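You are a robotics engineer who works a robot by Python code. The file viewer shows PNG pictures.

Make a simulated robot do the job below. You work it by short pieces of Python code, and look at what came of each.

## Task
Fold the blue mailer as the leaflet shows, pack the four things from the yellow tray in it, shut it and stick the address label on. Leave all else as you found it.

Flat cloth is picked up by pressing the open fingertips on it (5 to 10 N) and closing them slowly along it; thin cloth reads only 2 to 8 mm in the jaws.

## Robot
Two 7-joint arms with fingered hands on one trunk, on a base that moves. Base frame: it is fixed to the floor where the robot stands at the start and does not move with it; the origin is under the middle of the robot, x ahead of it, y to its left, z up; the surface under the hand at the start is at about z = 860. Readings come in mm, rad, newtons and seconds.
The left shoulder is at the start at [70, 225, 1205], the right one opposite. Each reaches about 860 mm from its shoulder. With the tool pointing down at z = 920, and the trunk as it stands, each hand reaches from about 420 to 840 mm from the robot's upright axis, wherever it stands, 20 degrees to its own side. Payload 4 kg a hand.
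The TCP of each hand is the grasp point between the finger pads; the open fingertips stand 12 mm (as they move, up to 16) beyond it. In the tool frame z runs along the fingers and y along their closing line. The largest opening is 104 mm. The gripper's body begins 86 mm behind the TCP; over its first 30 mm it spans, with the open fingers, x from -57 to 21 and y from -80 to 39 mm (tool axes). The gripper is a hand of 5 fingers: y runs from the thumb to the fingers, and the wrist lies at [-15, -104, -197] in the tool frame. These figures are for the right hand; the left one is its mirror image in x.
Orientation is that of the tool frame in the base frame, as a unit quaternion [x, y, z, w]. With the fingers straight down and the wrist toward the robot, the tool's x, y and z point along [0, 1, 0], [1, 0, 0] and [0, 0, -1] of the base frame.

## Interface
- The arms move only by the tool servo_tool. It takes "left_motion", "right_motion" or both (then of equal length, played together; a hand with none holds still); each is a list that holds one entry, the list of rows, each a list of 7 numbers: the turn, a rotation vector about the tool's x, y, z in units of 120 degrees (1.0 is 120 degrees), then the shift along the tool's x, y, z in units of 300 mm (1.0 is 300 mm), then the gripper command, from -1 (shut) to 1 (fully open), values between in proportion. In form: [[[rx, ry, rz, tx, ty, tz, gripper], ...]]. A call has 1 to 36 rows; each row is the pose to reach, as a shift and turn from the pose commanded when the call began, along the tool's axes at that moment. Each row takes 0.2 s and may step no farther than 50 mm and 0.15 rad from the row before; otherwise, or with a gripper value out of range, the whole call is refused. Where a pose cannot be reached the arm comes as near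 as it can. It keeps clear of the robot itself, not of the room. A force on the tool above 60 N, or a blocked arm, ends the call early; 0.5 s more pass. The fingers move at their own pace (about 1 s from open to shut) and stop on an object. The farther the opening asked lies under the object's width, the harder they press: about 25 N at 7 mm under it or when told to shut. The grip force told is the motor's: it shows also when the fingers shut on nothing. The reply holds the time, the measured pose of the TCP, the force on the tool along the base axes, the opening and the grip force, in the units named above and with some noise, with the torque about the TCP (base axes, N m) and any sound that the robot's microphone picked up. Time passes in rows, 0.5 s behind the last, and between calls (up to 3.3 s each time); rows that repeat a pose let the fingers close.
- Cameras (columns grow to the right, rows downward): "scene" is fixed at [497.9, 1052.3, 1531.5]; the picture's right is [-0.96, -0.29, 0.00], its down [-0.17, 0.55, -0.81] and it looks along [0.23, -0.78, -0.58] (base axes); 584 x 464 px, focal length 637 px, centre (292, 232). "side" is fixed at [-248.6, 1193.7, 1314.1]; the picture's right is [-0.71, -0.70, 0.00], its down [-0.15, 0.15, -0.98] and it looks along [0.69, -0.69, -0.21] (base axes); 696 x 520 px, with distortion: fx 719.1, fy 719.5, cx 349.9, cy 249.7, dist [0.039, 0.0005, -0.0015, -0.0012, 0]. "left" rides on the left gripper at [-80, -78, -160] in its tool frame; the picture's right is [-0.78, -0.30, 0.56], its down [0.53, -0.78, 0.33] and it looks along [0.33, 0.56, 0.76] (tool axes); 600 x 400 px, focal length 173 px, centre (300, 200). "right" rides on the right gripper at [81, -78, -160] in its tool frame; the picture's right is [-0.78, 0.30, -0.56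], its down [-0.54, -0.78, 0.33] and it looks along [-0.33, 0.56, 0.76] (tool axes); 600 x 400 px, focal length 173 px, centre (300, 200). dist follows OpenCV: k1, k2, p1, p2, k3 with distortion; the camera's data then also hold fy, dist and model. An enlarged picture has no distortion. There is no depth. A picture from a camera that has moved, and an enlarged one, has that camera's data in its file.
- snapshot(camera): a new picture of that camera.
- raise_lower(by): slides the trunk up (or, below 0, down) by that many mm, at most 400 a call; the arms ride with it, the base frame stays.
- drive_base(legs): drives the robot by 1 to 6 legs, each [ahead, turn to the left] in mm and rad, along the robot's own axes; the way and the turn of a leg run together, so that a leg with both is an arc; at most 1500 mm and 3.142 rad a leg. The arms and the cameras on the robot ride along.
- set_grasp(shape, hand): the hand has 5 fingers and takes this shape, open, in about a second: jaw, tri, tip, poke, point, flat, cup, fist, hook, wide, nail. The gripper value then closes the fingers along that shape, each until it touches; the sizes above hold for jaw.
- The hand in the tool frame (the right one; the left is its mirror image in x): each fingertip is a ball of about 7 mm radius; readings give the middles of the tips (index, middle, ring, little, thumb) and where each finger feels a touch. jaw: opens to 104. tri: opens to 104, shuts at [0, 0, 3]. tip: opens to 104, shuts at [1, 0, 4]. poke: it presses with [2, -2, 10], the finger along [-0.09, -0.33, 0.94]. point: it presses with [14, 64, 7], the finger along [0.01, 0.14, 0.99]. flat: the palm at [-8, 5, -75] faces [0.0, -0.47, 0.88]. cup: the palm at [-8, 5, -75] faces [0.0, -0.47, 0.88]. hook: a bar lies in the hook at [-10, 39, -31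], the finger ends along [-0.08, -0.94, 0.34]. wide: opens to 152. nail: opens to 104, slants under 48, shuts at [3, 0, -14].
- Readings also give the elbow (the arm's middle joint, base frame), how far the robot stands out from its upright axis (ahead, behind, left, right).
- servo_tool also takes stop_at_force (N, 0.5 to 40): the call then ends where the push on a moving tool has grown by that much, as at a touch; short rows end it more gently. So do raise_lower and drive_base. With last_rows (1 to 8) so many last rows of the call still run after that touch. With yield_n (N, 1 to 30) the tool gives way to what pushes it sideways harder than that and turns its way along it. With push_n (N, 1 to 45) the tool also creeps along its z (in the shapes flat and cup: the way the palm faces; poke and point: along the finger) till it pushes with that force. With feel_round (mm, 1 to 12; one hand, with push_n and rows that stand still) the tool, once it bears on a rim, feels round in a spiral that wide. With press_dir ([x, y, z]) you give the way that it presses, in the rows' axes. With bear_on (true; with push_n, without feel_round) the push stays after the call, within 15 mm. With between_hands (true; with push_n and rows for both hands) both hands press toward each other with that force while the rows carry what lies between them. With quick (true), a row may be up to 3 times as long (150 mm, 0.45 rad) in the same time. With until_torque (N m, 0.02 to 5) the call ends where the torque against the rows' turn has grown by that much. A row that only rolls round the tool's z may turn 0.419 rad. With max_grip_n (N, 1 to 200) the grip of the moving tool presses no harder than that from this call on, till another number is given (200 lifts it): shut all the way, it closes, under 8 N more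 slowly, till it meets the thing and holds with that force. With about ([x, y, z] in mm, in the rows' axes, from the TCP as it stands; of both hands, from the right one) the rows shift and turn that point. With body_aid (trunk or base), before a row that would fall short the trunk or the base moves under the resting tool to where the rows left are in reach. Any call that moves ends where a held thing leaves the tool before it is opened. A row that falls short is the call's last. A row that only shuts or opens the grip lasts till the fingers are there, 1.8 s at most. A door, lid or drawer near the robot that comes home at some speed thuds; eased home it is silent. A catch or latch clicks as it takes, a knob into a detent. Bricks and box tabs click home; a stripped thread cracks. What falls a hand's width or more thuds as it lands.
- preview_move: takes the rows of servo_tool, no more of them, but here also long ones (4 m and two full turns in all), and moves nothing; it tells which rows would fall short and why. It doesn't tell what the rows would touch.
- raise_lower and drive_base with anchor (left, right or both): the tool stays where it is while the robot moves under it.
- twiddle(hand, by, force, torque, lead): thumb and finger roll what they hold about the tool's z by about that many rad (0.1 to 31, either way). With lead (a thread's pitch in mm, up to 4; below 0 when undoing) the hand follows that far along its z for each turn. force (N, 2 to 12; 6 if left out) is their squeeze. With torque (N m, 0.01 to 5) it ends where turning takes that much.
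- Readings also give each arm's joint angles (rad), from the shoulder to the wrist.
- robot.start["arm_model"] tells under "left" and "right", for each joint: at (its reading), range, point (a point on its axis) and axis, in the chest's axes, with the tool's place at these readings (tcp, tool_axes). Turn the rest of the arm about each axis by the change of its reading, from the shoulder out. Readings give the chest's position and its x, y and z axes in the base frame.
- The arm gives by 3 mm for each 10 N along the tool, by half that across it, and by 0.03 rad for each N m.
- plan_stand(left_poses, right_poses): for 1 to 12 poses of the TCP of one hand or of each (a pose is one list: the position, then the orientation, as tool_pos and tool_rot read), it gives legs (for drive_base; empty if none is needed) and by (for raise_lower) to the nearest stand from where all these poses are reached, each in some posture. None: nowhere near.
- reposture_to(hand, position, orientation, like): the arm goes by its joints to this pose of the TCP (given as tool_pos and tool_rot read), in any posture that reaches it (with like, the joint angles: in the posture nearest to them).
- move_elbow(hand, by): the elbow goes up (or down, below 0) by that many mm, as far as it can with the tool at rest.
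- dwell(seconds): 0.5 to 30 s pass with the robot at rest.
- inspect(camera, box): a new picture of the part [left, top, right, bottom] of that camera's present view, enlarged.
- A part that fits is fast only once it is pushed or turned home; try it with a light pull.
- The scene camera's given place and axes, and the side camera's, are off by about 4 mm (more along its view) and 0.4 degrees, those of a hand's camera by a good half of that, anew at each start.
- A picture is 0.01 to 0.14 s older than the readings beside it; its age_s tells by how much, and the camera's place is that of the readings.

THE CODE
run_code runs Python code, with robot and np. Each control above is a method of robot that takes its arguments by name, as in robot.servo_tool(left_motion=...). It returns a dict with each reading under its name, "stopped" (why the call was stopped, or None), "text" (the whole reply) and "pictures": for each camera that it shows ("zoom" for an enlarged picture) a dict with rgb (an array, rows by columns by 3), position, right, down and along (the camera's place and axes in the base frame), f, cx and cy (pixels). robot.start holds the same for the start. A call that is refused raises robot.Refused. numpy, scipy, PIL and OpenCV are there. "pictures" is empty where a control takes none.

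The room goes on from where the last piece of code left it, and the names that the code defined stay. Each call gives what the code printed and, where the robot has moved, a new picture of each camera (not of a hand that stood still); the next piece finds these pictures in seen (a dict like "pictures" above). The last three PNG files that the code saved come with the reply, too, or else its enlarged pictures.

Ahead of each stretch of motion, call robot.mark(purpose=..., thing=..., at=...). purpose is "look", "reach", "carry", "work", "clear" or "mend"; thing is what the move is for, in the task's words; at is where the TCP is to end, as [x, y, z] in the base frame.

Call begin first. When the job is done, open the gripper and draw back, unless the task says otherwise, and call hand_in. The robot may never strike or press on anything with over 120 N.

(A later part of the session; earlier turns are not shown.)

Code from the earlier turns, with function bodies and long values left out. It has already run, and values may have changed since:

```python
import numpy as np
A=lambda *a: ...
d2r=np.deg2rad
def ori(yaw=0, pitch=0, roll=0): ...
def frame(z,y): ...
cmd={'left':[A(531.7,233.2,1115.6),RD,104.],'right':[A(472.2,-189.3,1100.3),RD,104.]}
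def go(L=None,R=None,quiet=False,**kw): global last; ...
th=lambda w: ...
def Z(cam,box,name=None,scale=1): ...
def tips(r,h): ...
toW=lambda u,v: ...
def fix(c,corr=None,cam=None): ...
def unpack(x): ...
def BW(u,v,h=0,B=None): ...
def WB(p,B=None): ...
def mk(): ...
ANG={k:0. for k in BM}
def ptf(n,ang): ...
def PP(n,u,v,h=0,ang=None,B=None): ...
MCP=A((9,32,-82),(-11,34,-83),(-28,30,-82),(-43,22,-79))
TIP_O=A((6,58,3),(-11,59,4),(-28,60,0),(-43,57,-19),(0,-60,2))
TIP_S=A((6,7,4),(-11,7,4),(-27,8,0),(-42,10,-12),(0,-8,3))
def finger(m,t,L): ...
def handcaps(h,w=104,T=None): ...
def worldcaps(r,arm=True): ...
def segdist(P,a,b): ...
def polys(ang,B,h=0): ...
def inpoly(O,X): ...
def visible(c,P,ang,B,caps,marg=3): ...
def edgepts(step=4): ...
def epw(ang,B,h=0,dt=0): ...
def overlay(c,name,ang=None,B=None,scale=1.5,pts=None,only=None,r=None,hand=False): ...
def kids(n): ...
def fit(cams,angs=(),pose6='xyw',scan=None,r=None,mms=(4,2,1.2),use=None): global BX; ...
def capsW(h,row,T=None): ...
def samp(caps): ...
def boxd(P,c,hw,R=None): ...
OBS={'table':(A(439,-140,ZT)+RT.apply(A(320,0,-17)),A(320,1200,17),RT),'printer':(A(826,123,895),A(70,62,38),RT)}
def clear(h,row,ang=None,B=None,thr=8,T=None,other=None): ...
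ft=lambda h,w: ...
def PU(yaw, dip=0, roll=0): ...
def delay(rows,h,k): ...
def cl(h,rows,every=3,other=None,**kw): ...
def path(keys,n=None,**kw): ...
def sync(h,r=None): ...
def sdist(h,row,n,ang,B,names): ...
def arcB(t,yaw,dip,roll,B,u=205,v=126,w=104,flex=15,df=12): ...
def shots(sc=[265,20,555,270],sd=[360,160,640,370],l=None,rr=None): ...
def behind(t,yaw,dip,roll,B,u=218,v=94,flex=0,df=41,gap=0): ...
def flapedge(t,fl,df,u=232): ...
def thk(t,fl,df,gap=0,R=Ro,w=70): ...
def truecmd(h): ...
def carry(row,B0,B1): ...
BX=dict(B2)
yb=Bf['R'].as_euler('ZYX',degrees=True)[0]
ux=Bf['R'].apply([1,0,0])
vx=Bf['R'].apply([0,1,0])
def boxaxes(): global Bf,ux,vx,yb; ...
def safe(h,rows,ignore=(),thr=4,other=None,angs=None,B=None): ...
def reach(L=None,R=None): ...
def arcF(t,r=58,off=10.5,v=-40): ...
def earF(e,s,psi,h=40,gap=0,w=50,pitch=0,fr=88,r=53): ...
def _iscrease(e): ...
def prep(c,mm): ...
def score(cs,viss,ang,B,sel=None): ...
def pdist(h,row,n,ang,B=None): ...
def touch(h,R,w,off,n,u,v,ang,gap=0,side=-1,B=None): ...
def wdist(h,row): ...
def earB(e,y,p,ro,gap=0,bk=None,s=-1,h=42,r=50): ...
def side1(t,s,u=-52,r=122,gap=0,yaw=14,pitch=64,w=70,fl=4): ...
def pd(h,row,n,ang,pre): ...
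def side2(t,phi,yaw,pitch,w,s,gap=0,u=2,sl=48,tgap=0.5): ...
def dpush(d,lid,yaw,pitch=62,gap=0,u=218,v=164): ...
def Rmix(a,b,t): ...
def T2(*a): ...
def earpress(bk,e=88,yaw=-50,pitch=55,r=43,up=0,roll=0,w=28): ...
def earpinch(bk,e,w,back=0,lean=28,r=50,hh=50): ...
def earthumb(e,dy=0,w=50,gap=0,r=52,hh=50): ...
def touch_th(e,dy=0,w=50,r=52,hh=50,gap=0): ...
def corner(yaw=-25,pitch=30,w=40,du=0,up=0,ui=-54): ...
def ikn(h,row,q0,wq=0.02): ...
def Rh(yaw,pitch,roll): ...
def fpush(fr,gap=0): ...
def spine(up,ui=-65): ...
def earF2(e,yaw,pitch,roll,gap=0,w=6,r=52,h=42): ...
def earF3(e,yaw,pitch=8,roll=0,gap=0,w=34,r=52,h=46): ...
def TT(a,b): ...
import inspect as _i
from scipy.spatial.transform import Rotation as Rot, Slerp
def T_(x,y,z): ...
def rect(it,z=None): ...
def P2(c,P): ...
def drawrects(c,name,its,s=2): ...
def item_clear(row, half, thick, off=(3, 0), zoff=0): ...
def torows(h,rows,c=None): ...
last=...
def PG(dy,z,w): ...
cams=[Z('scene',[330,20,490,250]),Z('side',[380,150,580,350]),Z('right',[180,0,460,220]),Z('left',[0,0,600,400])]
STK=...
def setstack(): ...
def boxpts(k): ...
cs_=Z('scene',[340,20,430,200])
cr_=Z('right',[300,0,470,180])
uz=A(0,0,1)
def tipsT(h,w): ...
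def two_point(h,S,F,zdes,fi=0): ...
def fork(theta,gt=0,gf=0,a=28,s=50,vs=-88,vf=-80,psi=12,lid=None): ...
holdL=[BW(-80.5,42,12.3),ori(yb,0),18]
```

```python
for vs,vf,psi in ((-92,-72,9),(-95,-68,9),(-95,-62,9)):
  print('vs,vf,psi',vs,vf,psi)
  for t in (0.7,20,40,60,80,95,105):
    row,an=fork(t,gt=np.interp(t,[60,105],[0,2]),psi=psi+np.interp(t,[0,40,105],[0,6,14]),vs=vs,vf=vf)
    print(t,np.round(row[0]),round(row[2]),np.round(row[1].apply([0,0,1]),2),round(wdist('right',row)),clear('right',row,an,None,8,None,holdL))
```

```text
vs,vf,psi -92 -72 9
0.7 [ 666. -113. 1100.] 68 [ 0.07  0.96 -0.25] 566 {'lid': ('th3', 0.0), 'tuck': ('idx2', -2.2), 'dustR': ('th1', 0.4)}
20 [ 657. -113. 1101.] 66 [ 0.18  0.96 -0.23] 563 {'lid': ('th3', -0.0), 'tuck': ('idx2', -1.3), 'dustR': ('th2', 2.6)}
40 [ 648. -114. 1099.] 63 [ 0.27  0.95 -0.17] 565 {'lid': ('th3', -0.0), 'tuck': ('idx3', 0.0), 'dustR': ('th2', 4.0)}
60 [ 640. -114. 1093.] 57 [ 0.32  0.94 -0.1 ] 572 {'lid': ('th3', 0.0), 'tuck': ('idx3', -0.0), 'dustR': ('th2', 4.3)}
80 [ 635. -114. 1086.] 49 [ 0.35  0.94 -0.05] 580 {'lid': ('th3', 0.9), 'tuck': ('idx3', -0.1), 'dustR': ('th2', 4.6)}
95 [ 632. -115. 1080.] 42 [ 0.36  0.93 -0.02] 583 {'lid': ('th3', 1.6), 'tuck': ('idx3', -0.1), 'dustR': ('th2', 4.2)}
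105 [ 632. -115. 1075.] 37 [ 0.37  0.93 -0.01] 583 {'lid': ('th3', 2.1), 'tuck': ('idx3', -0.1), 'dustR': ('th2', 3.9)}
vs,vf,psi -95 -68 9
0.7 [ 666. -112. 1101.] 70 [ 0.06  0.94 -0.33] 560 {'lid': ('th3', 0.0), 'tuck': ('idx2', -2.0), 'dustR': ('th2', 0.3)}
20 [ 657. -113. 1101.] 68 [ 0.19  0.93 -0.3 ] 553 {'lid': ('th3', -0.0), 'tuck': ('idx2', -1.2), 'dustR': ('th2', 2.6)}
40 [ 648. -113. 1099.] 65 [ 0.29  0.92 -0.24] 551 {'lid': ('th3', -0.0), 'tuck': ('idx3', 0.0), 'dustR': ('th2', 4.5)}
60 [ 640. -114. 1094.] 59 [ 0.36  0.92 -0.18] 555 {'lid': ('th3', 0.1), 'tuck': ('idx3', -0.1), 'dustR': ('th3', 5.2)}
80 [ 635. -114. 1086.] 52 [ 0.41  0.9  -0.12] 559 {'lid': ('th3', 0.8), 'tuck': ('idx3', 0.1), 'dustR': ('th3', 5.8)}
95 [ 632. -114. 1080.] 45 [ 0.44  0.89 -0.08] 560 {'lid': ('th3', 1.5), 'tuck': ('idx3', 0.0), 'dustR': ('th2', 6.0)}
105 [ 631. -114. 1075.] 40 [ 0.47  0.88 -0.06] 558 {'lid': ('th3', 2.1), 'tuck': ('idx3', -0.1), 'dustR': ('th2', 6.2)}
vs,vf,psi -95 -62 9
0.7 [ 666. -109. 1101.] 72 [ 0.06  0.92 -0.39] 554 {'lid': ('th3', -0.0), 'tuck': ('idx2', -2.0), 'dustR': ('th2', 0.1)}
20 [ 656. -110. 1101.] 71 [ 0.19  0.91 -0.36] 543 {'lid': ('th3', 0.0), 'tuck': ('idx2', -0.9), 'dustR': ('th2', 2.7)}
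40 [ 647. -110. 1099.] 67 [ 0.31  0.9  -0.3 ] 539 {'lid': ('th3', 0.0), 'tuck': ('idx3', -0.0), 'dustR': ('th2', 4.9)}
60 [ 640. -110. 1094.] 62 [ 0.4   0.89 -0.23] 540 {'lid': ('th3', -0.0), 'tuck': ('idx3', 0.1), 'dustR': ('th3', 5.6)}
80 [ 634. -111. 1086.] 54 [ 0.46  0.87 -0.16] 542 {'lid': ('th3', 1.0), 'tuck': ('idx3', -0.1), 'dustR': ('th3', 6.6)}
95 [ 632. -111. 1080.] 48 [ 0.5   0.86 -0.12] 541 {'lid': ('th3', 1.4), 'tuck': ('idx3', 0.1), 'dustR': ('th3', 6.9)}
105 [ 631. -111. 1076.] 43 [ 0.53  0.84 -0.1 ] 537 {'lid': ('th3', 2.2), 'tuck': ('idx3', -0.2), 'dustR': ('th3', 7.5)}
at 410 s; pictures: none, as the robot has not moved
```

```python
def forkc(t,gt=0,gf=0,lid=None):
    kw=dict(psi=np.interp(t,[0,20,40,105],[12,13,15,22]),vs=-96,vf=-77,lid=lid)
    g=gf
    for _ in range(4):
        row,an=fork(t,gt=gt,gf=g,**kw); d=pdist('right',row,'tuck',an)[0]; g+=gf-d
    return row,an
t0=ANG['tuck']
f0,_=forkc(t0,5,6)
print(f0[0],f0[2],clear('right',f0,None,None,10))
def sh(row,d,w=None): return [row[0]+d,row[1],row[2] if w is None else w]
pr,Rr_,wr=cmd['right']
keysR=[cmd['right'],[A(590,-285,1040),Rmix(Rr_,f0[1],0.5),60],sh(f0,-165*vx-6*ux+3*uz),sh(f0,-100*vx),sh(f0,-40*vx),f0]
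rR=path(keysR,n=17)
p,R,w=cmd['left']; Rl=ori(yb,0)
hl=lambda h,w=18:[BW(-80.5,42,h),Rl,w]
keysL=[cmd['left'],[p+A(0,0,25),R,48],[p+A(-12,12,52),R,42],hl(101,24),hl(70,20),hl(14)]
keysL[3][0]=keysL[3][0]+ux*8-vx*4
rL=path(keysL,n=len(rR))
print(len(rL),len(rR))
for i,(a,b) in enumerate(zip(rL,rR)):
    print(i,np.round(WB(a[0])),clear('left',a,None,None,6),'|',np.round(WB(b[0])),clear('right',b,None,None,8,None,a))
print(reach(L=rL,R=rR))
```

```text
[ 666.84 -117.48 1100.05] 71.24835882845265 {'lid': ('th3', 4.9), 'tuck': ('idx2', 6.0), 'dustR': ('th2', 5.7)}
20 20
0 [ -0. -12.  53.] {'purple': ('mid3', 4.7), 'white': ('th3', 4.6)} | [ -22. -235.  126.] {}
1 [ -0. -12.  59.] {'white': ('th3', 5.0)} | [ -22. -237.  129.] {}
2 [ -0. -12.  68.] {} | [ -21. -241.  135.] {}
3 [ -1. -12.  80.] {} | [ -19. -245.  144.] {}
4 [-5. -7. 95.] {} | [ -16. -249.  153.] {}
5 [-11.  -0. 103.] {} | [ -12. -252.  162.] {}
6 [-20.   6. 103.] {} | [  -7. -254.  172.] {}
7 [-32.  15. 103.] {} | [  -1. -254.  183.] {}
8 [-46.  23. 102.] {} | [  12. -255.  196.] {}
9 [-59.  31. 102.] {} | [  29. -255.  211.] {}
10 [-69.  36. 101.] {} | [  47. -255.  224.] {}
11 [-75.  39.  99.] {} | [  63. -255.  235.] {}
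12 [-79.  41.  85.] {'front': ('idx3', 5.8)} | [  72. -255.  240.] {}
13 [-81.  42.  69.] {'front': ('idx3', 3.2)} | [  76. -239.  240.] {}
14 [-81.  42.  56.] {'front': ('idx3', 3.1)} | [  79. -198.  238.] {}
15 [-81.  42.  43.] {'front': ('idx3', 3.7)} | [  80. -163.  238.] {'dustR': ('th3', 3.2)}
16 [-81.  42.  31.] {'front': ('idx3', 3.8)} | [  79. -132.  238.] {'dustR': ('th3', 4.3)}
17 [-81.  42.  21.] {'front': ('idx3', 4.3)} | [  79. -108.  238.] {'lid': ('th3', 5.7), 'tuck': ('idx3', 7.1), 'dustR': ('th3', 4.8)}
18 [-81.  42.  16.] {'base': ('mid3', 4.6), 'front': ('idx3', 4.5)} | [ 79. -94. 238.] {'lid': ('th3', 4.9), 'tuck': ('idx2', 6.4), 'dustR': ('th2', 5.6)}
19 [-81.  42.  14.] {'base': ('mid3', 2.7), 'front': ('idx3', 4.6), 'table': ('mid3', 5.7)} | [ 79. -90. 238.] {'lid': ('th3', 4.9), 'tuck': ('idx2', 6.0), 'dustR': ('th2', 5.7)}
True
at 410 s; pictures: scene, side
```

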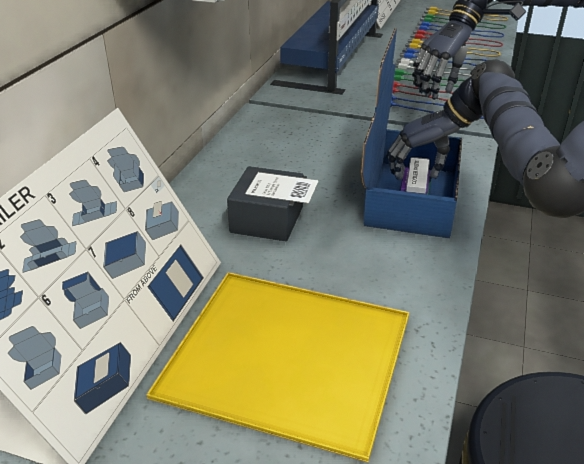

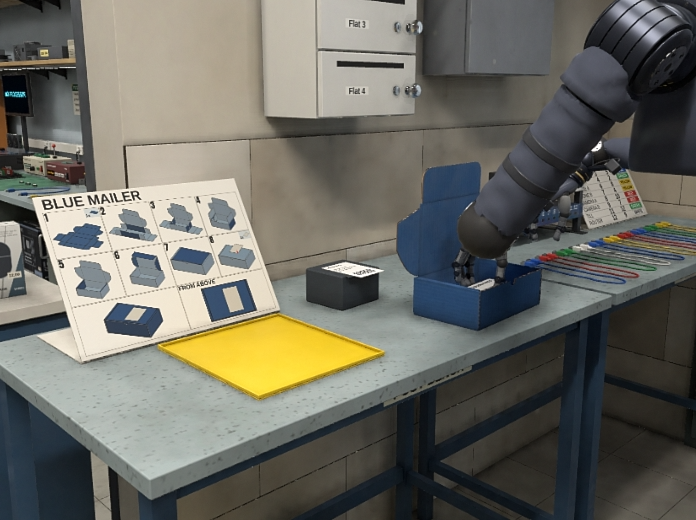

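```python
preR=sh(f0,-140*vx-7*ux+2*uz)
keysR=[cmd['right'],[A(592,-280,1040),Rmix(Rr_,f0[1],0.5),60],preR]
rR=path(keysR,n=17)
keysL=[cmd['left'],[p+A(0,0,25),R,48],[p+A(-12,12,54),R,42],[BW(-68,38,103),Rl,28],[BW(-77,42,72),Rl,22],[BW(-79.5,42,14.5),Rl,18]]
rL=path(keysL,n=len(rR))
okL=safe('left',rL,('base','table','purple','white'),4.5,other=rR); okR=safe('right',rR,(),10,other=rL); print(okL,okR,len(rL),len(rR))
for a in rL[:8]: print(clear('left',a,None,None,6))
robot.mark(purpose='reach',thing='blue mailer (hold its floor; tuck flap)',at=list(np.round(rL[-1][0])))
if okL and okR and reach(L=rL,R=rR):
    r=go(L=rL,R=rR)
```

```text
True True 17 17
{'purple': ('mid3', 5.3), 'white': ('th3', 4.6)}
{'white': ('th3', 5.9)}
{}
{}
{}
{}
{}
{}
t 414.0 stopped: None
  left p [503.3   8.4 875.5] dp [ 0.37  0.65 -1.5 ] dR [-0.1 -0.1 -0.2] F [0.4, 0.0, -0.2] T [0.01, -0.01, 0.01] w 17.0 gf 0.1 q [ 0.45  0.35 -1.37  1.84 -0.13 -1.48  1.43]
  right p [ 667.4 -258.6 1101.7] dp [ 1.97 -0.95 -0.35] dR [-0.   0.2  0.2] F [0.3, 0.0, 0.5] T [0.0, 0.0, 0.01] w 70.4 gf 0.1 q [ 0.48  0.49 -0.04  0.89  2.37 -1.58 -1.34]
   | left joints allow a turn about the tool's z of: [1.571, -1.047]
   | right joints allow a turn about the tool's z of: [3.84, -0.524]
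at 414 s; pictures: scene, right, left, side
```

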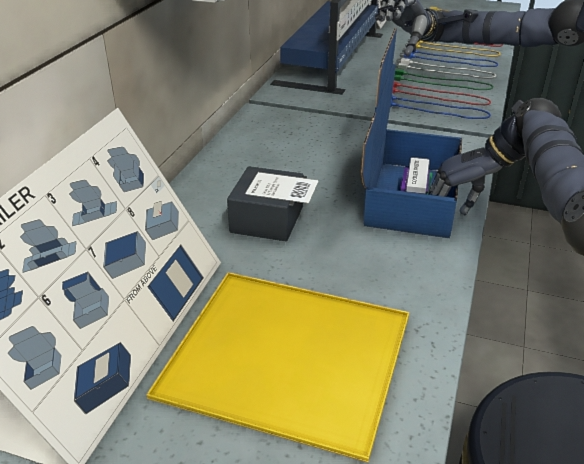

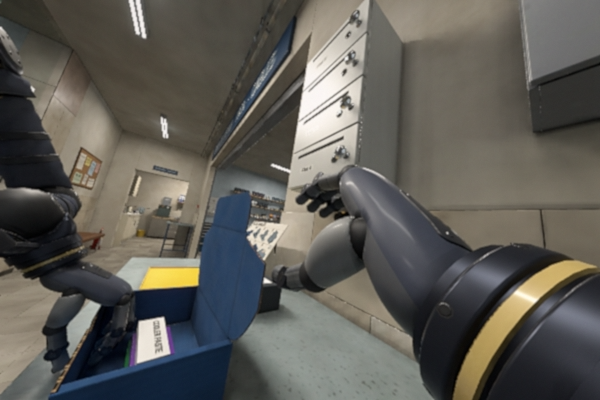

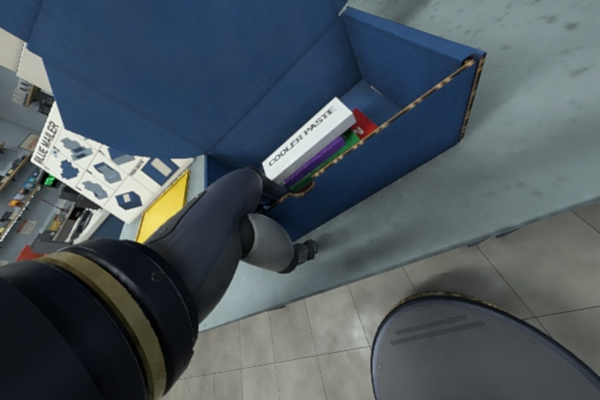

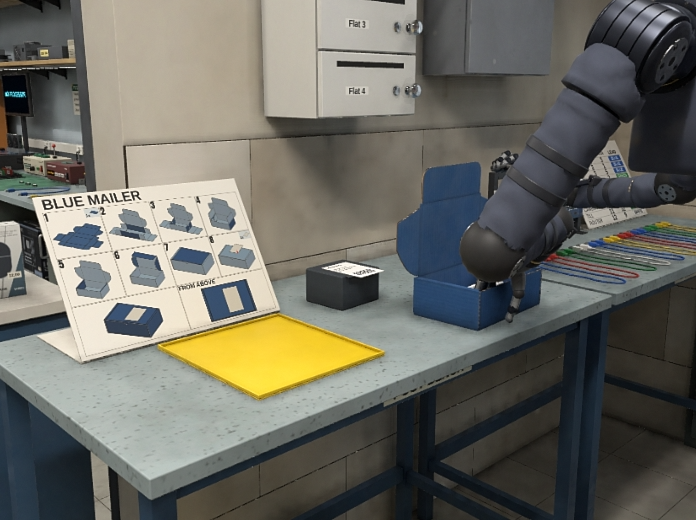

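```python
robot.mark(purpose='work',thing='blue mailer (hold down)',at=[503,8,874])
r=go(L=[cmd['left']]*4,push_n=18,bear_on=True)
sync('right')
rows=path([cmd['right'],sh(f0,-90*vx-4*ux+uz),sh(f0,-40*vx-1.5*ux),f0],n=8)
ok=safe('right',rows,(),4,other=[cmd['left']]); print(ok)
robot.mark(purpose='reach',thing='tuck flap',at=list(np.round(f0[0])))
if ok and reach(R=rows): r=go(R=rows)
print(tips(last,'right'))
cs_=Z('scene',[340,10,460,160]); overlay(cs_,'ov0.png',scale=1.5,hand=True)
cr_=Z('right',[180,100,420,340]); overlay(cr_,'ov1.png',scale=1.5)
```

```text
t 415.3 stopped: None
  left p [506.5   8.5 874.7] dp [0.16 0.57 5.76] dR [-0.1 -0.5  0.1] F [1.5, 3.7, 19.2] T [-0.03, -0.28, 0.07] w 16.2 gf 0.1 q [ 0.45  0.35 -1.37  1.83 -0.15 -1.46  1.44]
  right p [ 665.6 -256.4 1103.3] dp [0.17 1.25 1.25] dR [-0.1  0.1  0.1] F [-0.3, 0.1, -0.2] T [0.01, 0.0, -0.01] w 70.5 gf 0.1 q [ 0.48  0.5  -0.04  0.89  2.37 -1.58 -1.34]
   | left_mean force: [1.0, 3.19, 14.02]
   | left_still pressing with: 18
   | left_touch: [[-10.2, 15.2, 10.7], [10.2, 13.1, 11.5], -, -, -]
   | right_mean force: [-0.21, 0.3, -0.16]
   | left joints allow a turn about the tool's z of: [1.571, -1.047]
True
t 418.1 stopped: None
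  left p [504.5   6.6 874.9] dp [-1.84 -1.33  5.96] dR [ 0.  -0.4 -0. ] F [-2.9, 2.1, 18.1] T [0.01, -0.24, -0.01] w 16.0 gf 0.2 q [ 0.45  0.35 -1.37  1.84 -0.15 -1.47  1.43]
  right p [ 668.3 -120.2 1099.6] dp [ 1.46 -2.72 -0.45] dR [0.3 0.1 0.1] F [0.4, -0.6, 0.2] T [-0.02, -0.01, 0.01] w 70.5 gf 0.0 q [ 0.38  0.32 -0.14  1.16  2.29 -1.29 -1.34]
   | left_still pressing with: 18
   | left_touch: [[-9.3, 15.6, 12.1], [9.1, 13.9, 12.6], -, -, -]
   | right joints allow a turn about the tool's z of: [1.047, -1.571]
[[ 679.21 -106.41 1138.78]
 [ 695.19 -109.43 1132.32]
 [ 710.31 -116.65 1128.52]
 [ 724.32 -130.24 1128.11]
 [ 651.8  -126.78 1060.7 ]]
at 418 s; pictures: scene, right, side, ov0.png, ov1.png
```

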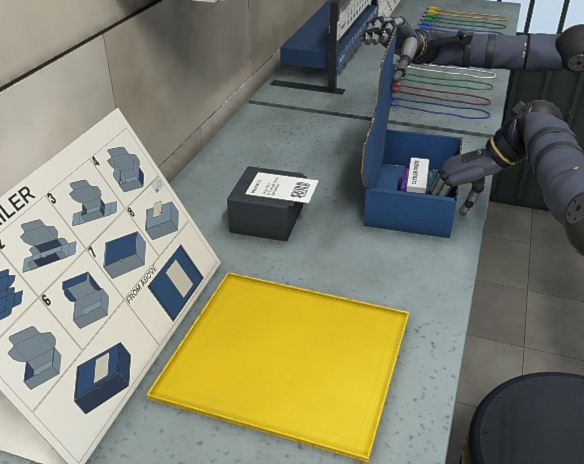

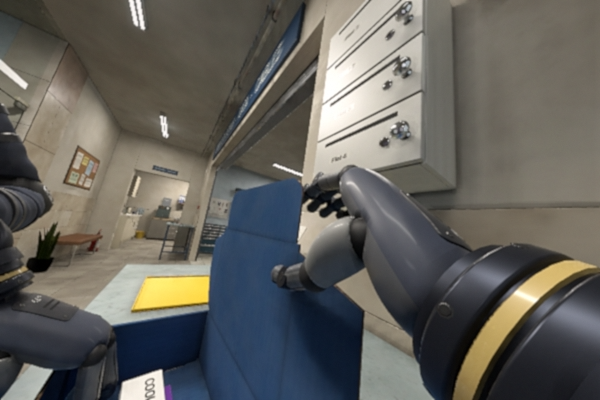

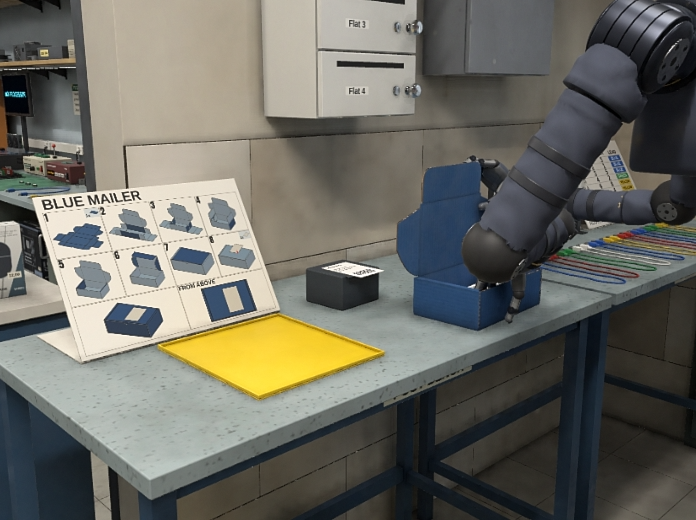

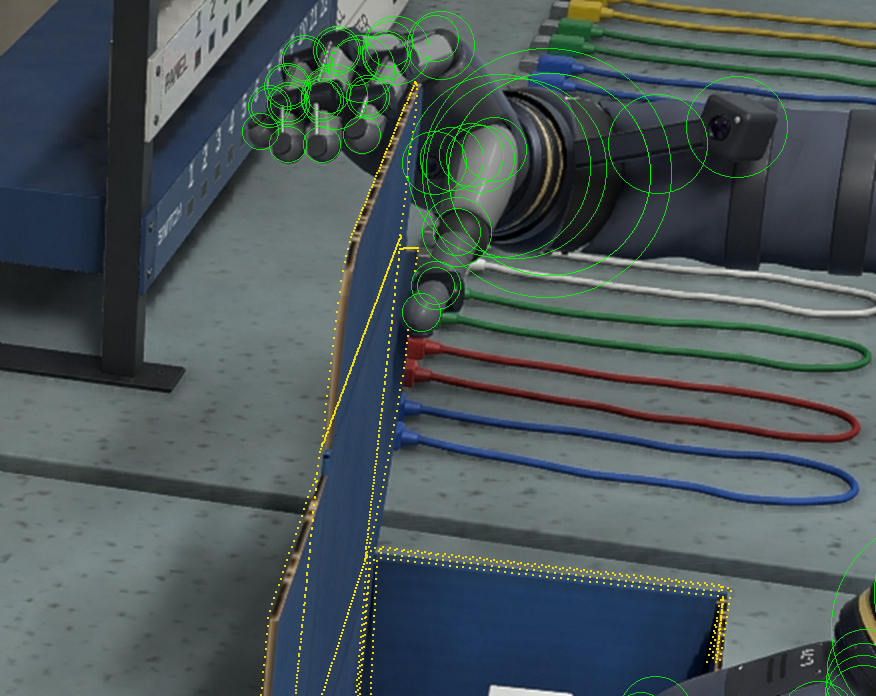

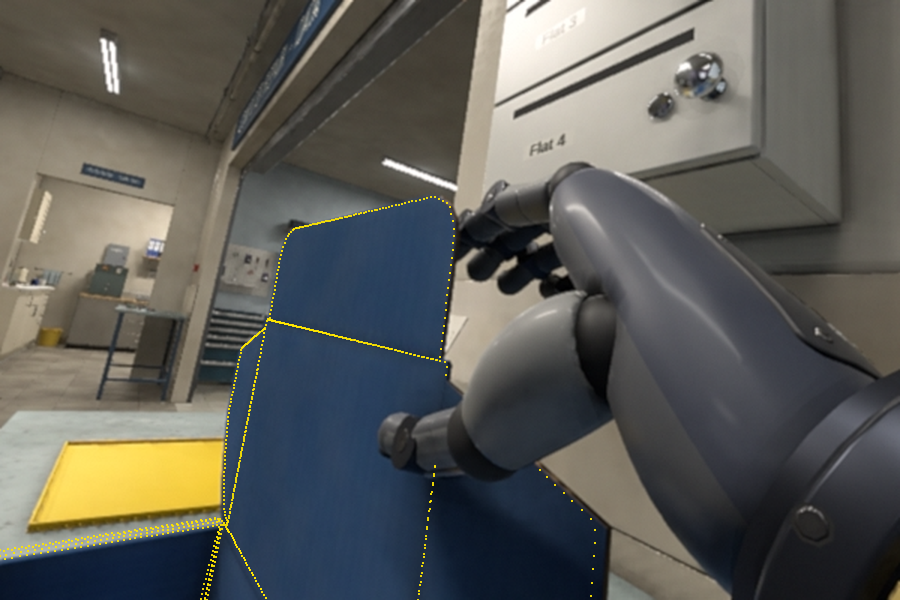

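```python
def refit(angs=(),scan=None,pose6='xyw',boxes=None,mms=(3,1.5,1.0),which=('scene','side','right','left')):
    bx={'scene':[330,10,500,250],'side':[380,140,580,350],'right':[0,0,600,400],'left':[0,0,600,400]}
    if boxes: bx.update(boxes)
    cs=[Z(k,bx[k]) for k in which]
    fit(cs,angs=angs,scan=scan,pose6=pose6,mms=mms); boxaxes(); setstack(); return cs
cams=refit(('lid',),boxes={'right':[50,150,400,400]})
sync('right')
ths=[0.7,0.7,0.7,5,11,18,26,34,42,50,56]; gts=[3,1,-0.5]+[-0.5]*8; gfs=[3.5,1,-0.5]+[-0.5]*8
rows=[];angs=[]
for t,a,b in zip(ths,gts,gfs):
    row,an=forkc(t,a,b); rows.append(row); angs.append(an)
for r_ in rows: print(np.round(r_[0],1),round(r_[2],1))
robot.mark(purpose='work',thing='tuck flap',at=list(np.round(forkc(104)[0][0])))
if reach(R=rows):
    r=go(R=rows); ANG['tuck']=56
    cams=refit(('lid','tuck'),boxes={'right':[50,100,450,400]})
    overlay(cams[0],'ov0.png',scale=1.5); overlay(cams[2],'ov1.png',scale=1.5)
```

```text
box [583.8  -29.57 862.5 ] [2.19 0.   0.  ] {'front': np.float64(92.7), 'back': np.float64(89.5), 'lid': np.float64(2.2), 'tuck': np.float64(0.7), 'feL': np.float64(89.4), 'beL': np.float64(92.8), 'dustL': np.float64(-3.6), 'outL': 90, 'spL': 88, 'inL': 92, 'feR': 91, 'beR': 91, 'dustR': np.float64(1.4), 'outR': 90, 'spR': 86, 'inR': 94}
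[ 664.9 -116.2 1100.2] 69.9
[ 664.9 -116.2 1100.3] 68.8
[ 665.1 -116.2 1100.4] 68.1
[ 663.  -116.3 1100.8] 68.0
[ 660.  -116.5 1101.2] 67.6
[ 656.4 -116.6 1101.1] 66.7
[ 652.5 -116.8 1100.6] 65.5
[ 648.7 -117.  1099.4] 63.8
[ 645.2 -117.1 1097.8] 61.9
[ 642.2 -117.3 1095.8] 59.8
[ 640.1 -117.4 1094.1] 58.0
t 420.7 stopped: None
  left p [504.7   6.1 875.3] dp [-1.64 -1.83  6.36] dR [-0.1 -0.6 -0. ] F [0.7, 0.8, 17.7] T [-0.02, -0.27, 0.05] w 15.8 gf 0.1 q [ 0.45  0.35 -1.37  1.84 -0.15 -1.47  1.44]
  right p [ 637.9 -117.  1095.1] dp [-2.18  0.37  1.03] dR [0.3 0.4 0.1] F [-3.2, -0.5, 4.7] T [0.04, 0.44, 0.1] w 53.4 gf 0.1 q [ 0.41  0.23 -0.04  1.04  2.28 -1.67 -2.12]
   | left_still pressing with: 18
   | left_touch: [[-9.6, 17.7, 12.1], [9.2, 14.6, 12.5], -, -, -]
   | right_touch: [[11.7, 40.3, -23.5], -, -, -, [1.0, -32.8, 10.9]]
   | right joints allow a turn about the tool's z of: [2.443, -1.047]
box [584.73 -29.95 862.5 ] [2.49 0.   0.  ] {'front': np.float64(92.7), 'back': np.float64(89.5), 'lid': np.float64(6.7), 'tuck': np.float64(44.7), 'feL': np.float64(89.4), 'beL': np.float64(92.8), 'dustL': np.float64(-3.6), 'outL': 90, 'spL': 88, 'inL': 92, 'feR': 91, 'beR': 91, 'dustR': np.float64(1.4), 'outR': 90, 'spR': 86, 'inR': 94}
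at 421 s; pictures: scene, right, side, ov0.png, ov1.png
```

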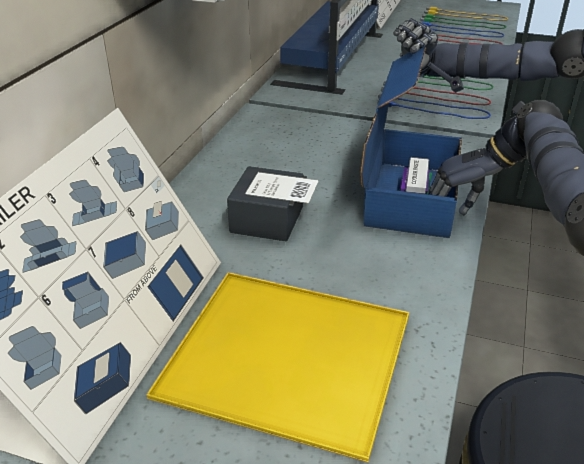

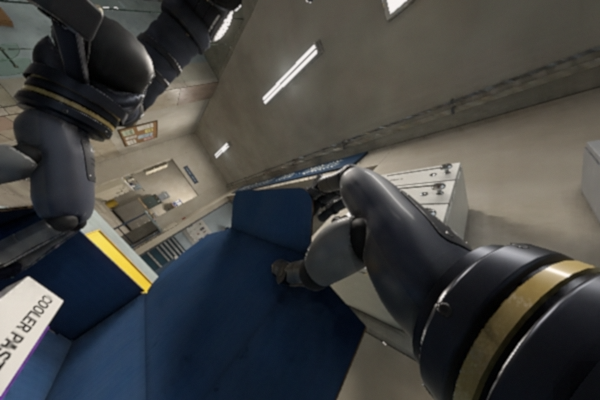

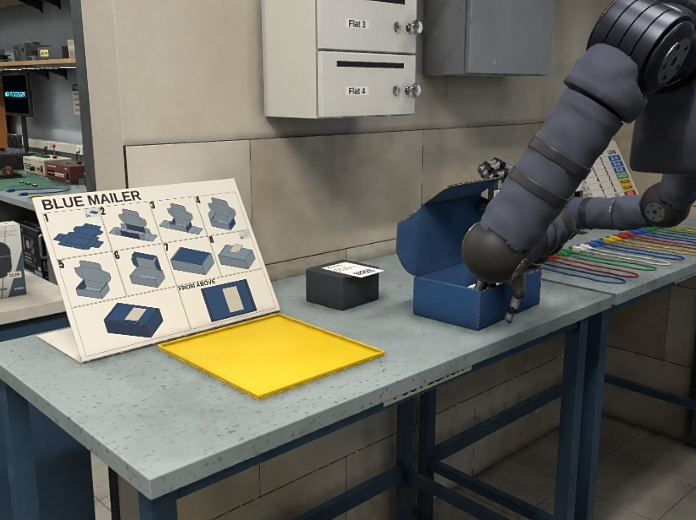

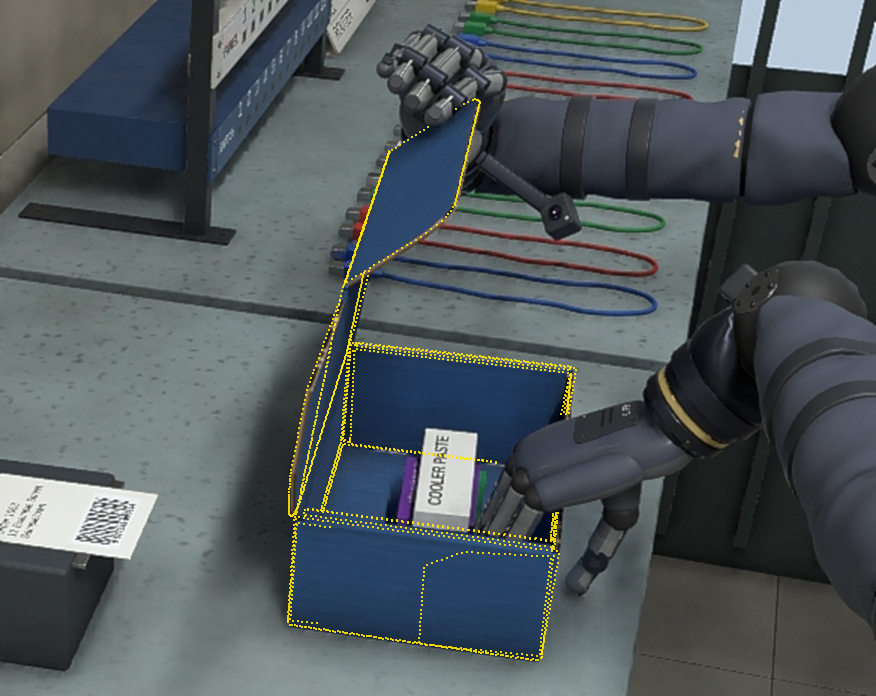

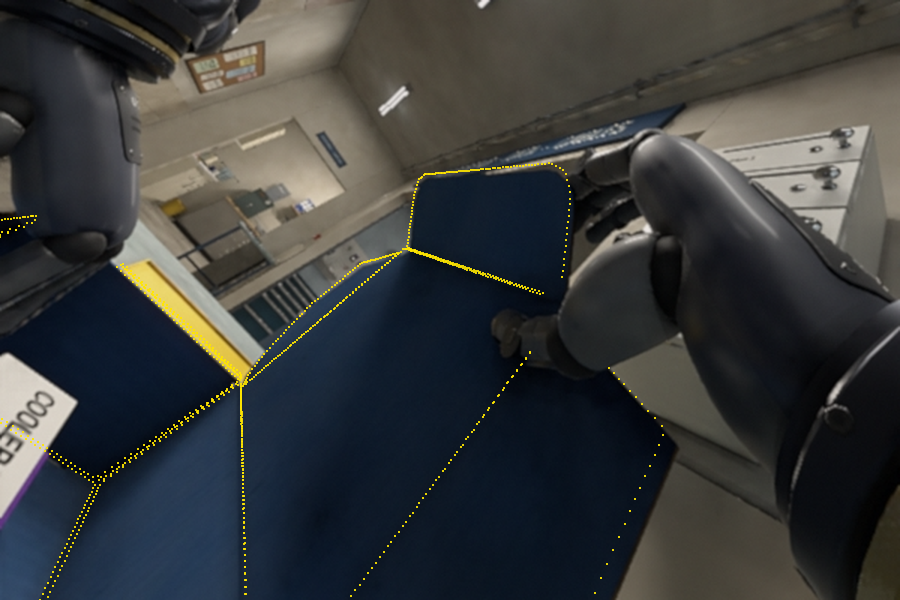

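```python
print(last['right_fingertips'])
rows=[]
for t in (62,70,78,86,93,99,104):
    row,an=forkc(t,-0.5+np.interp(t,[60,105],[0,1.5]),-0.5,lid=2.2); rows.append(row)
for r_ in rows: print(np.round(r_[0],1),round(r_[2],1))
if reach(R=rows):
    r=go(R=rows); ANG['tuck']=92
    print(last['right_fingertips'])
    cams=refit(('lid','tuck'),scan={'tuck':(70,115)},boxes={'right':[50,100,450,400]})
    overlay(cams[0],'ov0.png',scale=1.5,hand=True); overlay(cams[2],'ov1.png',scale=1.5)
```

```text
[[4.5, 36.7, 4.1], [-11.5, 36.8, 4.0], [-28.2, 37.0, 0.4], [-41.5, 33.8, -9.5], [5.9, -30.6, 3.4]]
[ 639.4 -117.6 1092.1] 56.1
[ 637.1 -117.7 1089.2] 53.0
[ 635.2 -117.7 1086.1] 49.8
[ 633.8 -117.8 1082.9] 46.5
[ 632.9 -117.8 1079.9] 43.1
[ 632.4 -117.8 1077.4] 40.3
[ 632.3 -117.8 1075.1] 37.7
t 423.3 stopped: stopped in row 7 (right hand): the held thing left the tool; the commanded pose is now the measured one
  left p [506.3   7.8 874.3] dp [-0.04 -0.13  5.36] dR [-0.4 -0.6  0.1] F [2.9, 1.7, 17.3] T [-0.04, -0.33, 0.02] w 16.5 gf 0.0 q [ 0.45  0.35 -1.37  1.83 -0.15 -1.46  1.44]
  right p [ 632.1 -116.7 1076.3] dp [-0.3  -0.25  0.53] dR [ 0.1  0.2 -0.1] F [-1.6, -0.6, 3.5] T [0.03, 0.11, -0.05] w 36.5 gf 0.1 q [ 0.5   0.24 -0.08  0.92  2.15 -1.89 -2.68]
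   | left_still pressing with: 18
   | left_touch: [[-10.4, 16.4, 11.5], [8.8, 14.6, 11.9], -, -, -]
   | right_touch: [[10.1, 23.7, 4.0], -, -, -, [-4.9, -30.9, 5.2]]
   | right joints allow a turn about the tool's z of: [3.142, -0.349]
   | stopped in row 7 (right hand): the held thing left the tool; the commanded pose is now the measured one
[[5.5, 26.6, 4.0], [-11.3, 26.3, 4.0], [-27.9, 25.5, -0.6], [-42.4, 27.9, -11.6], [1.1, -23.3, 3.4]]
box [585.   -28.73 862.5 ] [2.55 0.   0.  ] {'front': np.float64(92.7), 'back': np.float64(89.5), 'lid': np.float64(3.6), 'tuck': np.float64(97.3), 'feL': np.float64(89.4), 'beL': np.float64(92.8), 'dustL': np.float64(-3.6), 'outL': 90, 'spL': 88, 'inL': 92, 'feR': 91, 'beR': 91, 'dustR': np.float64(1.4), 'outR': 90, 'spR': 86, 'inR': 94}
at 423 s; pictures: scene, right, side, ov0.png, ov1.png
```

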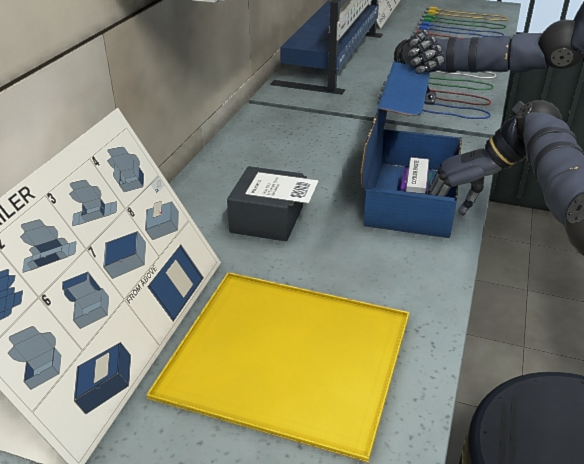

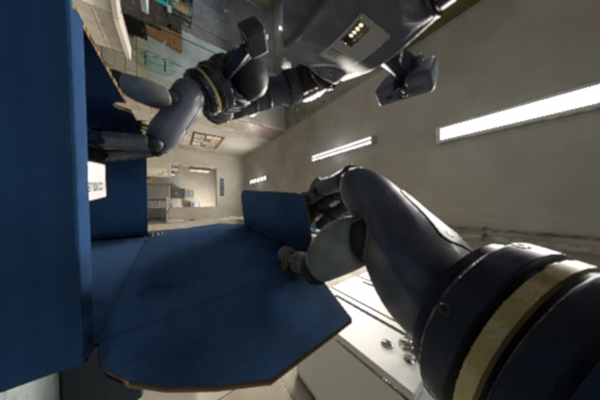

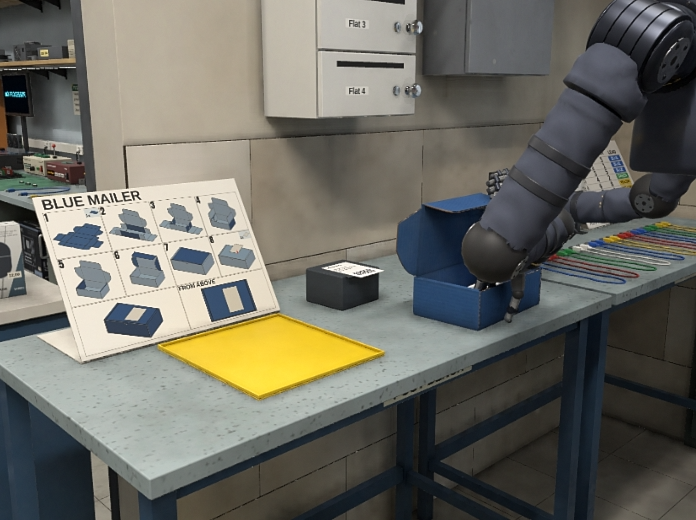

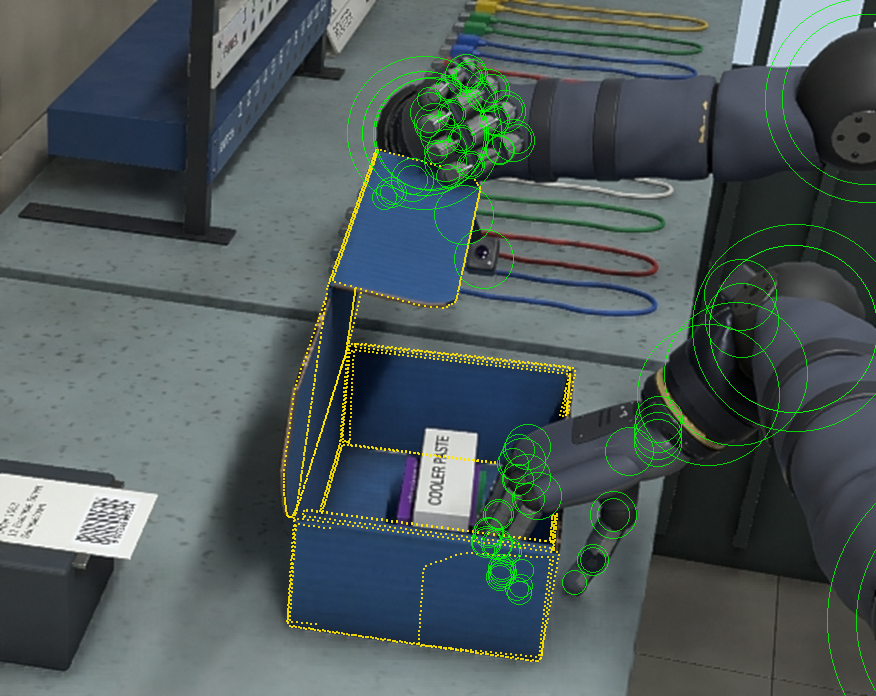

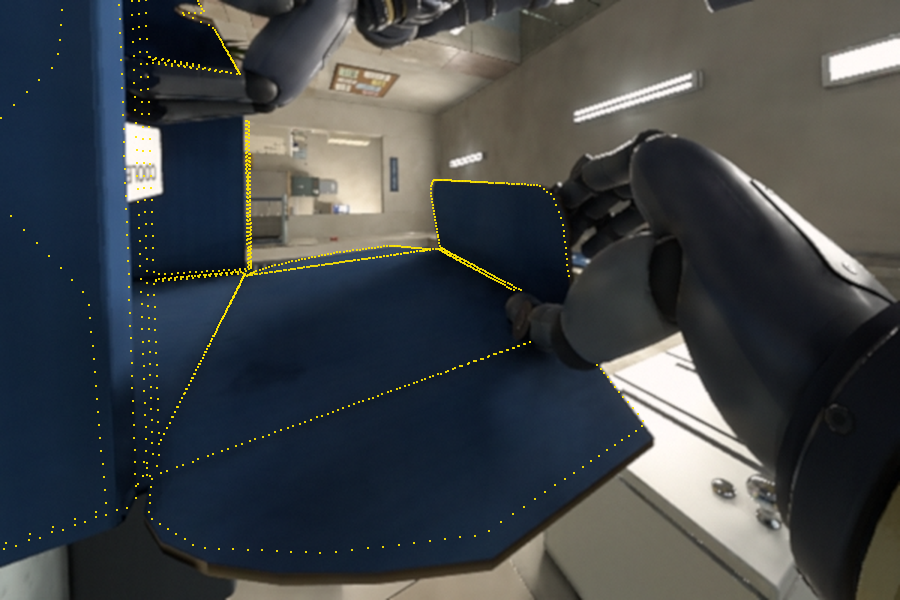

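```python
cams=refit(('lid','tuck','dustR','dustL'),boxes={'right':[50,100,450,400]})
def beak(h,t,yaw,pitch,uf=224,dep=52,gap=0,lid=None,w=8,tuck=None):
    n='dustR' if h=='right' else 'dustL'; sg=-1 if h=='right' else 1
    an=dict(ANG); an[n]=t
    if lid is not None: an['lid']=lid
    if tuck is not None: an['tuck']=tuck
    R=ori(yb+yaw,pitch); off=tipsT(h,w)[0]
    row,nm,Q=touch(h,R,w,off,n,uf,sg*(110+dep),an,gap,-1)
    return row,an,nm,Q
for t,yaw,pit in ((-3,92,40),(15,86,42),(35,78,45),(60,68,49),(90,56,54),(115,46,58),(137,38,62)):
    row,an,nm,Q=beak('right',t,yaw,pit,lid=2.5,tuck=63)
    print(t,np.round(WB(row[0])),nm,np.round(Q),round(wdist('right',row)),clear('right',row,an,None,20,None,cmd['left']))
```

```text
box [584.95 -28.71 862.5 ] [2.55 0.   0.  ] {'front': np.float64(92.7), 'back': np.float64(89.5), 'lid': np.float64(3.6), 'tuck': np.float64(97.3), 'feL': np.float64(89.4), 'beL': np.float64(92.8), 'dustL': np.float64(-3.8), 'outL': 90, 'spL': 88, 'inL': 92, 'feR': 91, 'beR': 91, 'dustR': np.float64(-7.0), 'outR': 90, 'spR': 86, 'inR': 94}
-3 [  97. -172.  143.] idx1 [ 274. -176.  -13.] 633 {'dustR': ('idx1', 0.1)}
15 [  78. -174.  142.] idx2 [ 241. -163.  -12.] 605 {'dustR': ('idx2', 0.1)}
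35 [  58. -170.  141.] idx2 [ 241. -163.  -12.] 571 {'dustR': ('idx2', 0.1)}
60 [  37. -157.  140.] idx3 [ 224. -162.  -10.] 529 {'dustR': ('idx3', 0.1)}
90 [  23. -132.  139.] idx3 [ 224. -162.  -10.] 489 {'dustR': ('idx3', 0.1)}
115 [  22. -108.  138.] idx3 [ 224. -162.  -10.] 467 {'dustR': ('idx3', 0.1)}
137 [ 29. -89. 138.] idx3 [ 224. -162.  -10.] 463 {'lid': ('ring2', 17.5), 'dustR': ('idx3', 0.1)}
at 423 s; pictures: 711_zoom.png, 712_zoom.png, 713_zoom.png
```

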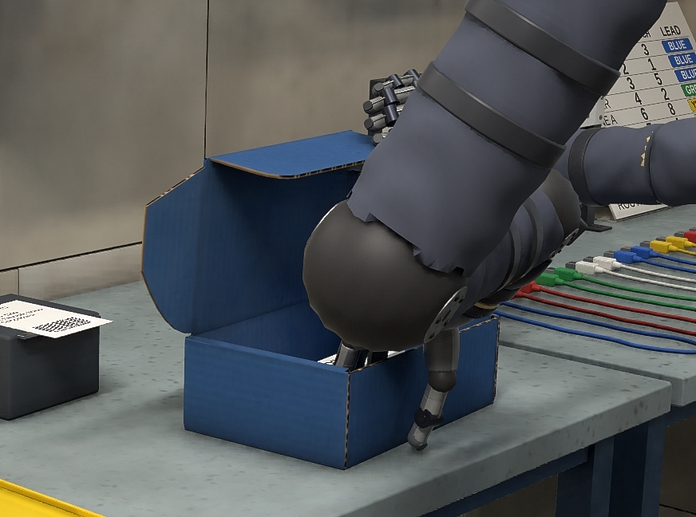

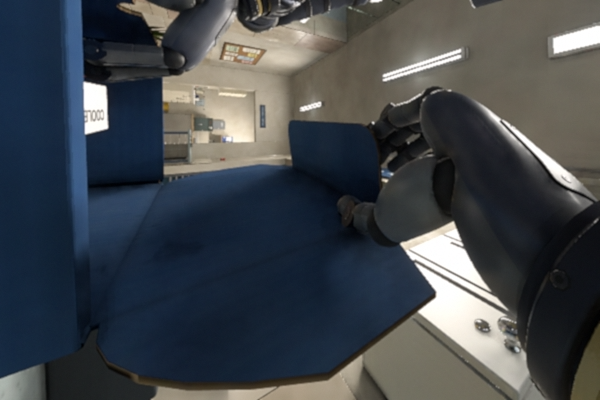

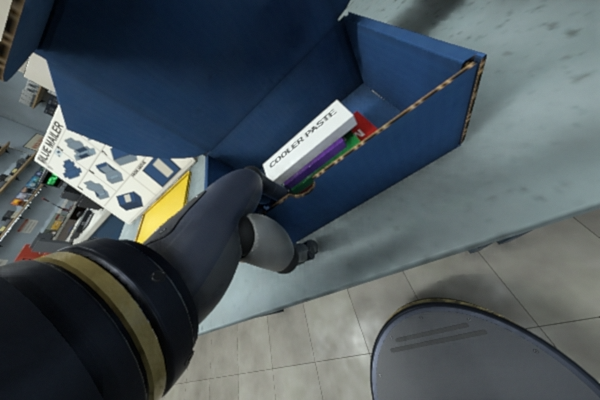

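```python
def beak(h,t,yaw,pitch,roll=0,uf=204,dep=47,gap=0,lid=None,w=8,tuck=None):
    n='dustR' if h=='right' else 'dustL'; sg=-1 if h=='right' else 1
    an=dict(ANG); an[n]=t
    if lid is not None: an['lid']=lid
    if tuck is not None: an['tuck']=tuck
    R=ori(yb+yaw,pitch,roll); off=tipsT(h,w)[0]
    row,nm,Q=touch(h,R,w,off,n,uf,sg*(110+dep),an,gap,-1)
    return row,an,nm,Q
for yaw,pit,rol in ((85,30,0),(85,30,8),(85,30,-8),(80,20,8),(80,20,-8),(80,30,12),(75,30,15),(75,20,15),(70,20,18),(70,10,18),(60,10,25)):
  for t in (-3,12):
    row,an,nm,Q=beak('right',t,yaw,pit,rol,lid=2.5,tuck=63)
    print((yaw,pit,rol),t,np.round(WB(row[0])),nm,np.round(Q),round(wdist('right',row)),clear('right',row,an,None,12,None,cmd['left']))
```

```text
(85, 30, 0) -3 [  98. -168.  126.] idx1 [ 277. -174.  -12.] 600 {'dustR': ('idx1', 0.1)}
(85, 30, 0) 12 [  83. -170.  125.] idx1 [ 248. -157.  -13.] 589 {'dustR': ('idx1', 0.1)}
(85, 30, 8) -3 [  93. -168.  125.] idx3 [ 204. -157.  -10.] 613 {'dustR': ('idx3', 0.1)}
(85, 30, 8) 12 [  81. -170.  124.] idx3 [ 204. -157.  -10.] 603 {'dustR': ('idx3', 0.1)}
(85, 30, -8) -3 [ 108. -168.  127.] idx1 [ 276. -173.  -13.] 594 {'dustR': ('idx1', 0.1)}
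(85, 30, -8) 12 [  91. -172.  126.] idx1 [ 276. -175.  -12.] 581 {'dustR': ('idx1', 0.1)}
(80, 20, 8) -3 [  93. -169.  127.] idx3 [ 204. -157.  -10.] 585 {'dustR': ('idx3', 0.1)}
(80, 20, 8) 12 [  80. -171.  126.] idx3 [ 204. -157.  -10.] 575 {'dustR': ('idx3', 0.1)}
(80, 20, -8) -3 [ 106. -168.  129.] idx1 [ 282. -160.  -12.] 556 {'dustR': ('idx1', 0.1)}
(80, 20, -8) 12 [  92. -173.  128.] idx1 [ 278. -161.  -13.] 546 {'dustR': ('idx1', 0.1)}
(80, 30, 12) -3 [  92. -169.  124.] idx3 [ 204. -157.  -10.] 606 {'dustR': ('idx3', 0.1)}
(80, 30, 12) 12 [  80. -170.  124.] idx3 [ 204. -157.  -10.] 596 {'dustR': ('idx3', 0.1)}
(75, 30, 15) -3 [  91. -169.  124.] idx3 [ 204. -157.  -10.] 597 {'dustR': ('idx3', 0.1)}
(75, 30, 15) 12 [  78. -171.  123.] idx3 [ 204. -157.  -10.] 587 {'dustR': ('idx3', 0.1)}
(75, 20, 15) -3 [  91. -169.  126.] idx3 [ 204. -157.  -10.] 590 {'dustR': ('idx3', 0.1)}
(75, 20, 15) 12 [  79. -171.  125.] idx3 [ 204. -157.  -10.] 579 {'dustR': ('idx3', 0.1)}
(70, 20, 18) -3 [  90. -169.  126.] idx3 [ 204. -157.  -10.] 583 {'dustR': ('idx3', 0.0)}
(70, 20, 18) 12 [  78. -171.  125.] idx3 [ 204. -157.  -10.] 573 {'dustR': ('idx3', 0.1)}
(70, 10, 18) -3 [  91. -169.  127.] idx3 [ 204. -157.  -10.] 582 {'dustR': ('idx3', 0.1)}
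(70, 10, 18) 12 [  78. -171.  127.] idx3 [ 204. -157.  -10.] 572 {'dustR': ('idx3', 0.1)}
(60, 10, 25) -3 [  88. -169.  127.] idx3 [ 204. -157.  -10.] 578 {'dustR': ('idx3', 0.0)}
(60, 10, 25) 12 [  76. -171.  126.] idx3 [ 204. -157.  -10.] 568 {'dustR': ('idx3', 0.1)}
at 423 s; pictures: none, as the robot has not moved
```

```python
def beakR(t,gap=0,lid=2.8,**kw):
    T=[-5,15,35,60,90,115,137,150]
    return beak('right',t,np.interp(t,T,[80,78,73,66,56,46,38,36]),np.interp(t,T,[25,28,35,44,54,58,62,64]),np.interp(t,T,[9,7,4,0,0,0,0,0]),gap=gap,lid=lid,tuck=62,**kw)
c0_=cmd['right']; c0_[2]=37.7
a1=sh(c0_,1*ux-3*uz); a2=sh(c0_,1.5*ux-5.5*uz)
b1=forkc(88,3,1,lid=3)[0]; b2=forkc(68,5,3,lid=3)[0]; b3=forkc(52,7,5,lid=3)[0]
st=beakR(-6,gap=9)[0]
k1=[b3[0]-55*vx+8*uz-4*ux,Rmix(b3[1],st[1],0.12),52]
k2=[BW(88,-205,240),Rmix(b3[1],st[1],0.6),22]
k3=[st[0]+A(0,0,55)-22*vx+6*ux,Rmix(b3[1],st[1],0.95),8]
rows=[a1,a2]+path([a2,b1,b2,b3,k1,k2,k3,st],n=20)
an=dict(ANG); an.update(tuck=62,lid=2.8,dustR=-6)
for i,r_ in enumerate(rows): print(i,np.round(WB(r_[0])),round(r_[2]),clear('right',r_,an,None,9,None,cmd['left']))
print(reach(R=rows))
```

```text
0 [ 44. -90. 210.] 38 {'lid': ('th3', -1.0), 'tuck': ('ring2', -6.0), 'dustR': ('th2', 1.1)}
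1 [ 45. -90. 208.] 38 {'lid': ('th3', -1.4), 'tuck': ('ring2', -8.1), 'dustR': ('th2', 0.7)}
2 [ 45. -90. 209.] 38 {'lid': ('th3', -0.7), 'tuck': ('ring2', -6.7), 'dustR': ('th2', 1.4)}
3 [ 43. -90. 212.] 40 {'lid': ('th3', 0.5), 'tuck': ('mid2', -3.1), 'dustR': ('th2', 2.9)}
4 [ 42. -90. 217.] 42 {'lid': ('th3', 2.5), 'tuck': ('mid2', -8.5), 'dustR': ('th2', 5.4)}
5 [ 42. -90. 221.] 46 {'lid': ('th3', 3.9), 'tuck': ('mid3', -4.0), 'dustR': ('th3', 7.3)}
6 [ 43. -90. 225.] 50 {'lid': ('th3', 4.6), 'tuck': ('idx2', -8.5), 'dustR': ('th3', 8.2)}
7 [ 45. -90. 228.] 53 {'lid': ('th3', 5.4), 'tuck': ('idx3', -2.9)}
8 [ 48. -90. 231.] 58 {'lid': ('th3', 6.1), 'tuck': ('idx3', 6.2)}
9 [ 50. -90. 234.] 60 {'lid': ('th3', 7.5)}
10 [  47. -129.  241.] 55 {}
11 [  47. -157.  242.] 48 {}
12 [  56. -177.  242.] 41 {}
13 [  69. -193.  241.] 33 {}
14 [  82. -203.  241.] 26 {}
15 [  91. -205.  238.] 20 {}
16 [ 101. -201.  223.] 14 {}
17 [ 108. -194.  198.] 9 {}
18 [ 109. -186.  172.] 8 {}
19 [ 107. -176.  148.] 8 {}
20 [ 104. -169.  132.] 8 {}
21 [ 103. -167.  126.] 8 {}
True
at 423 s; pictures: scene, side
```

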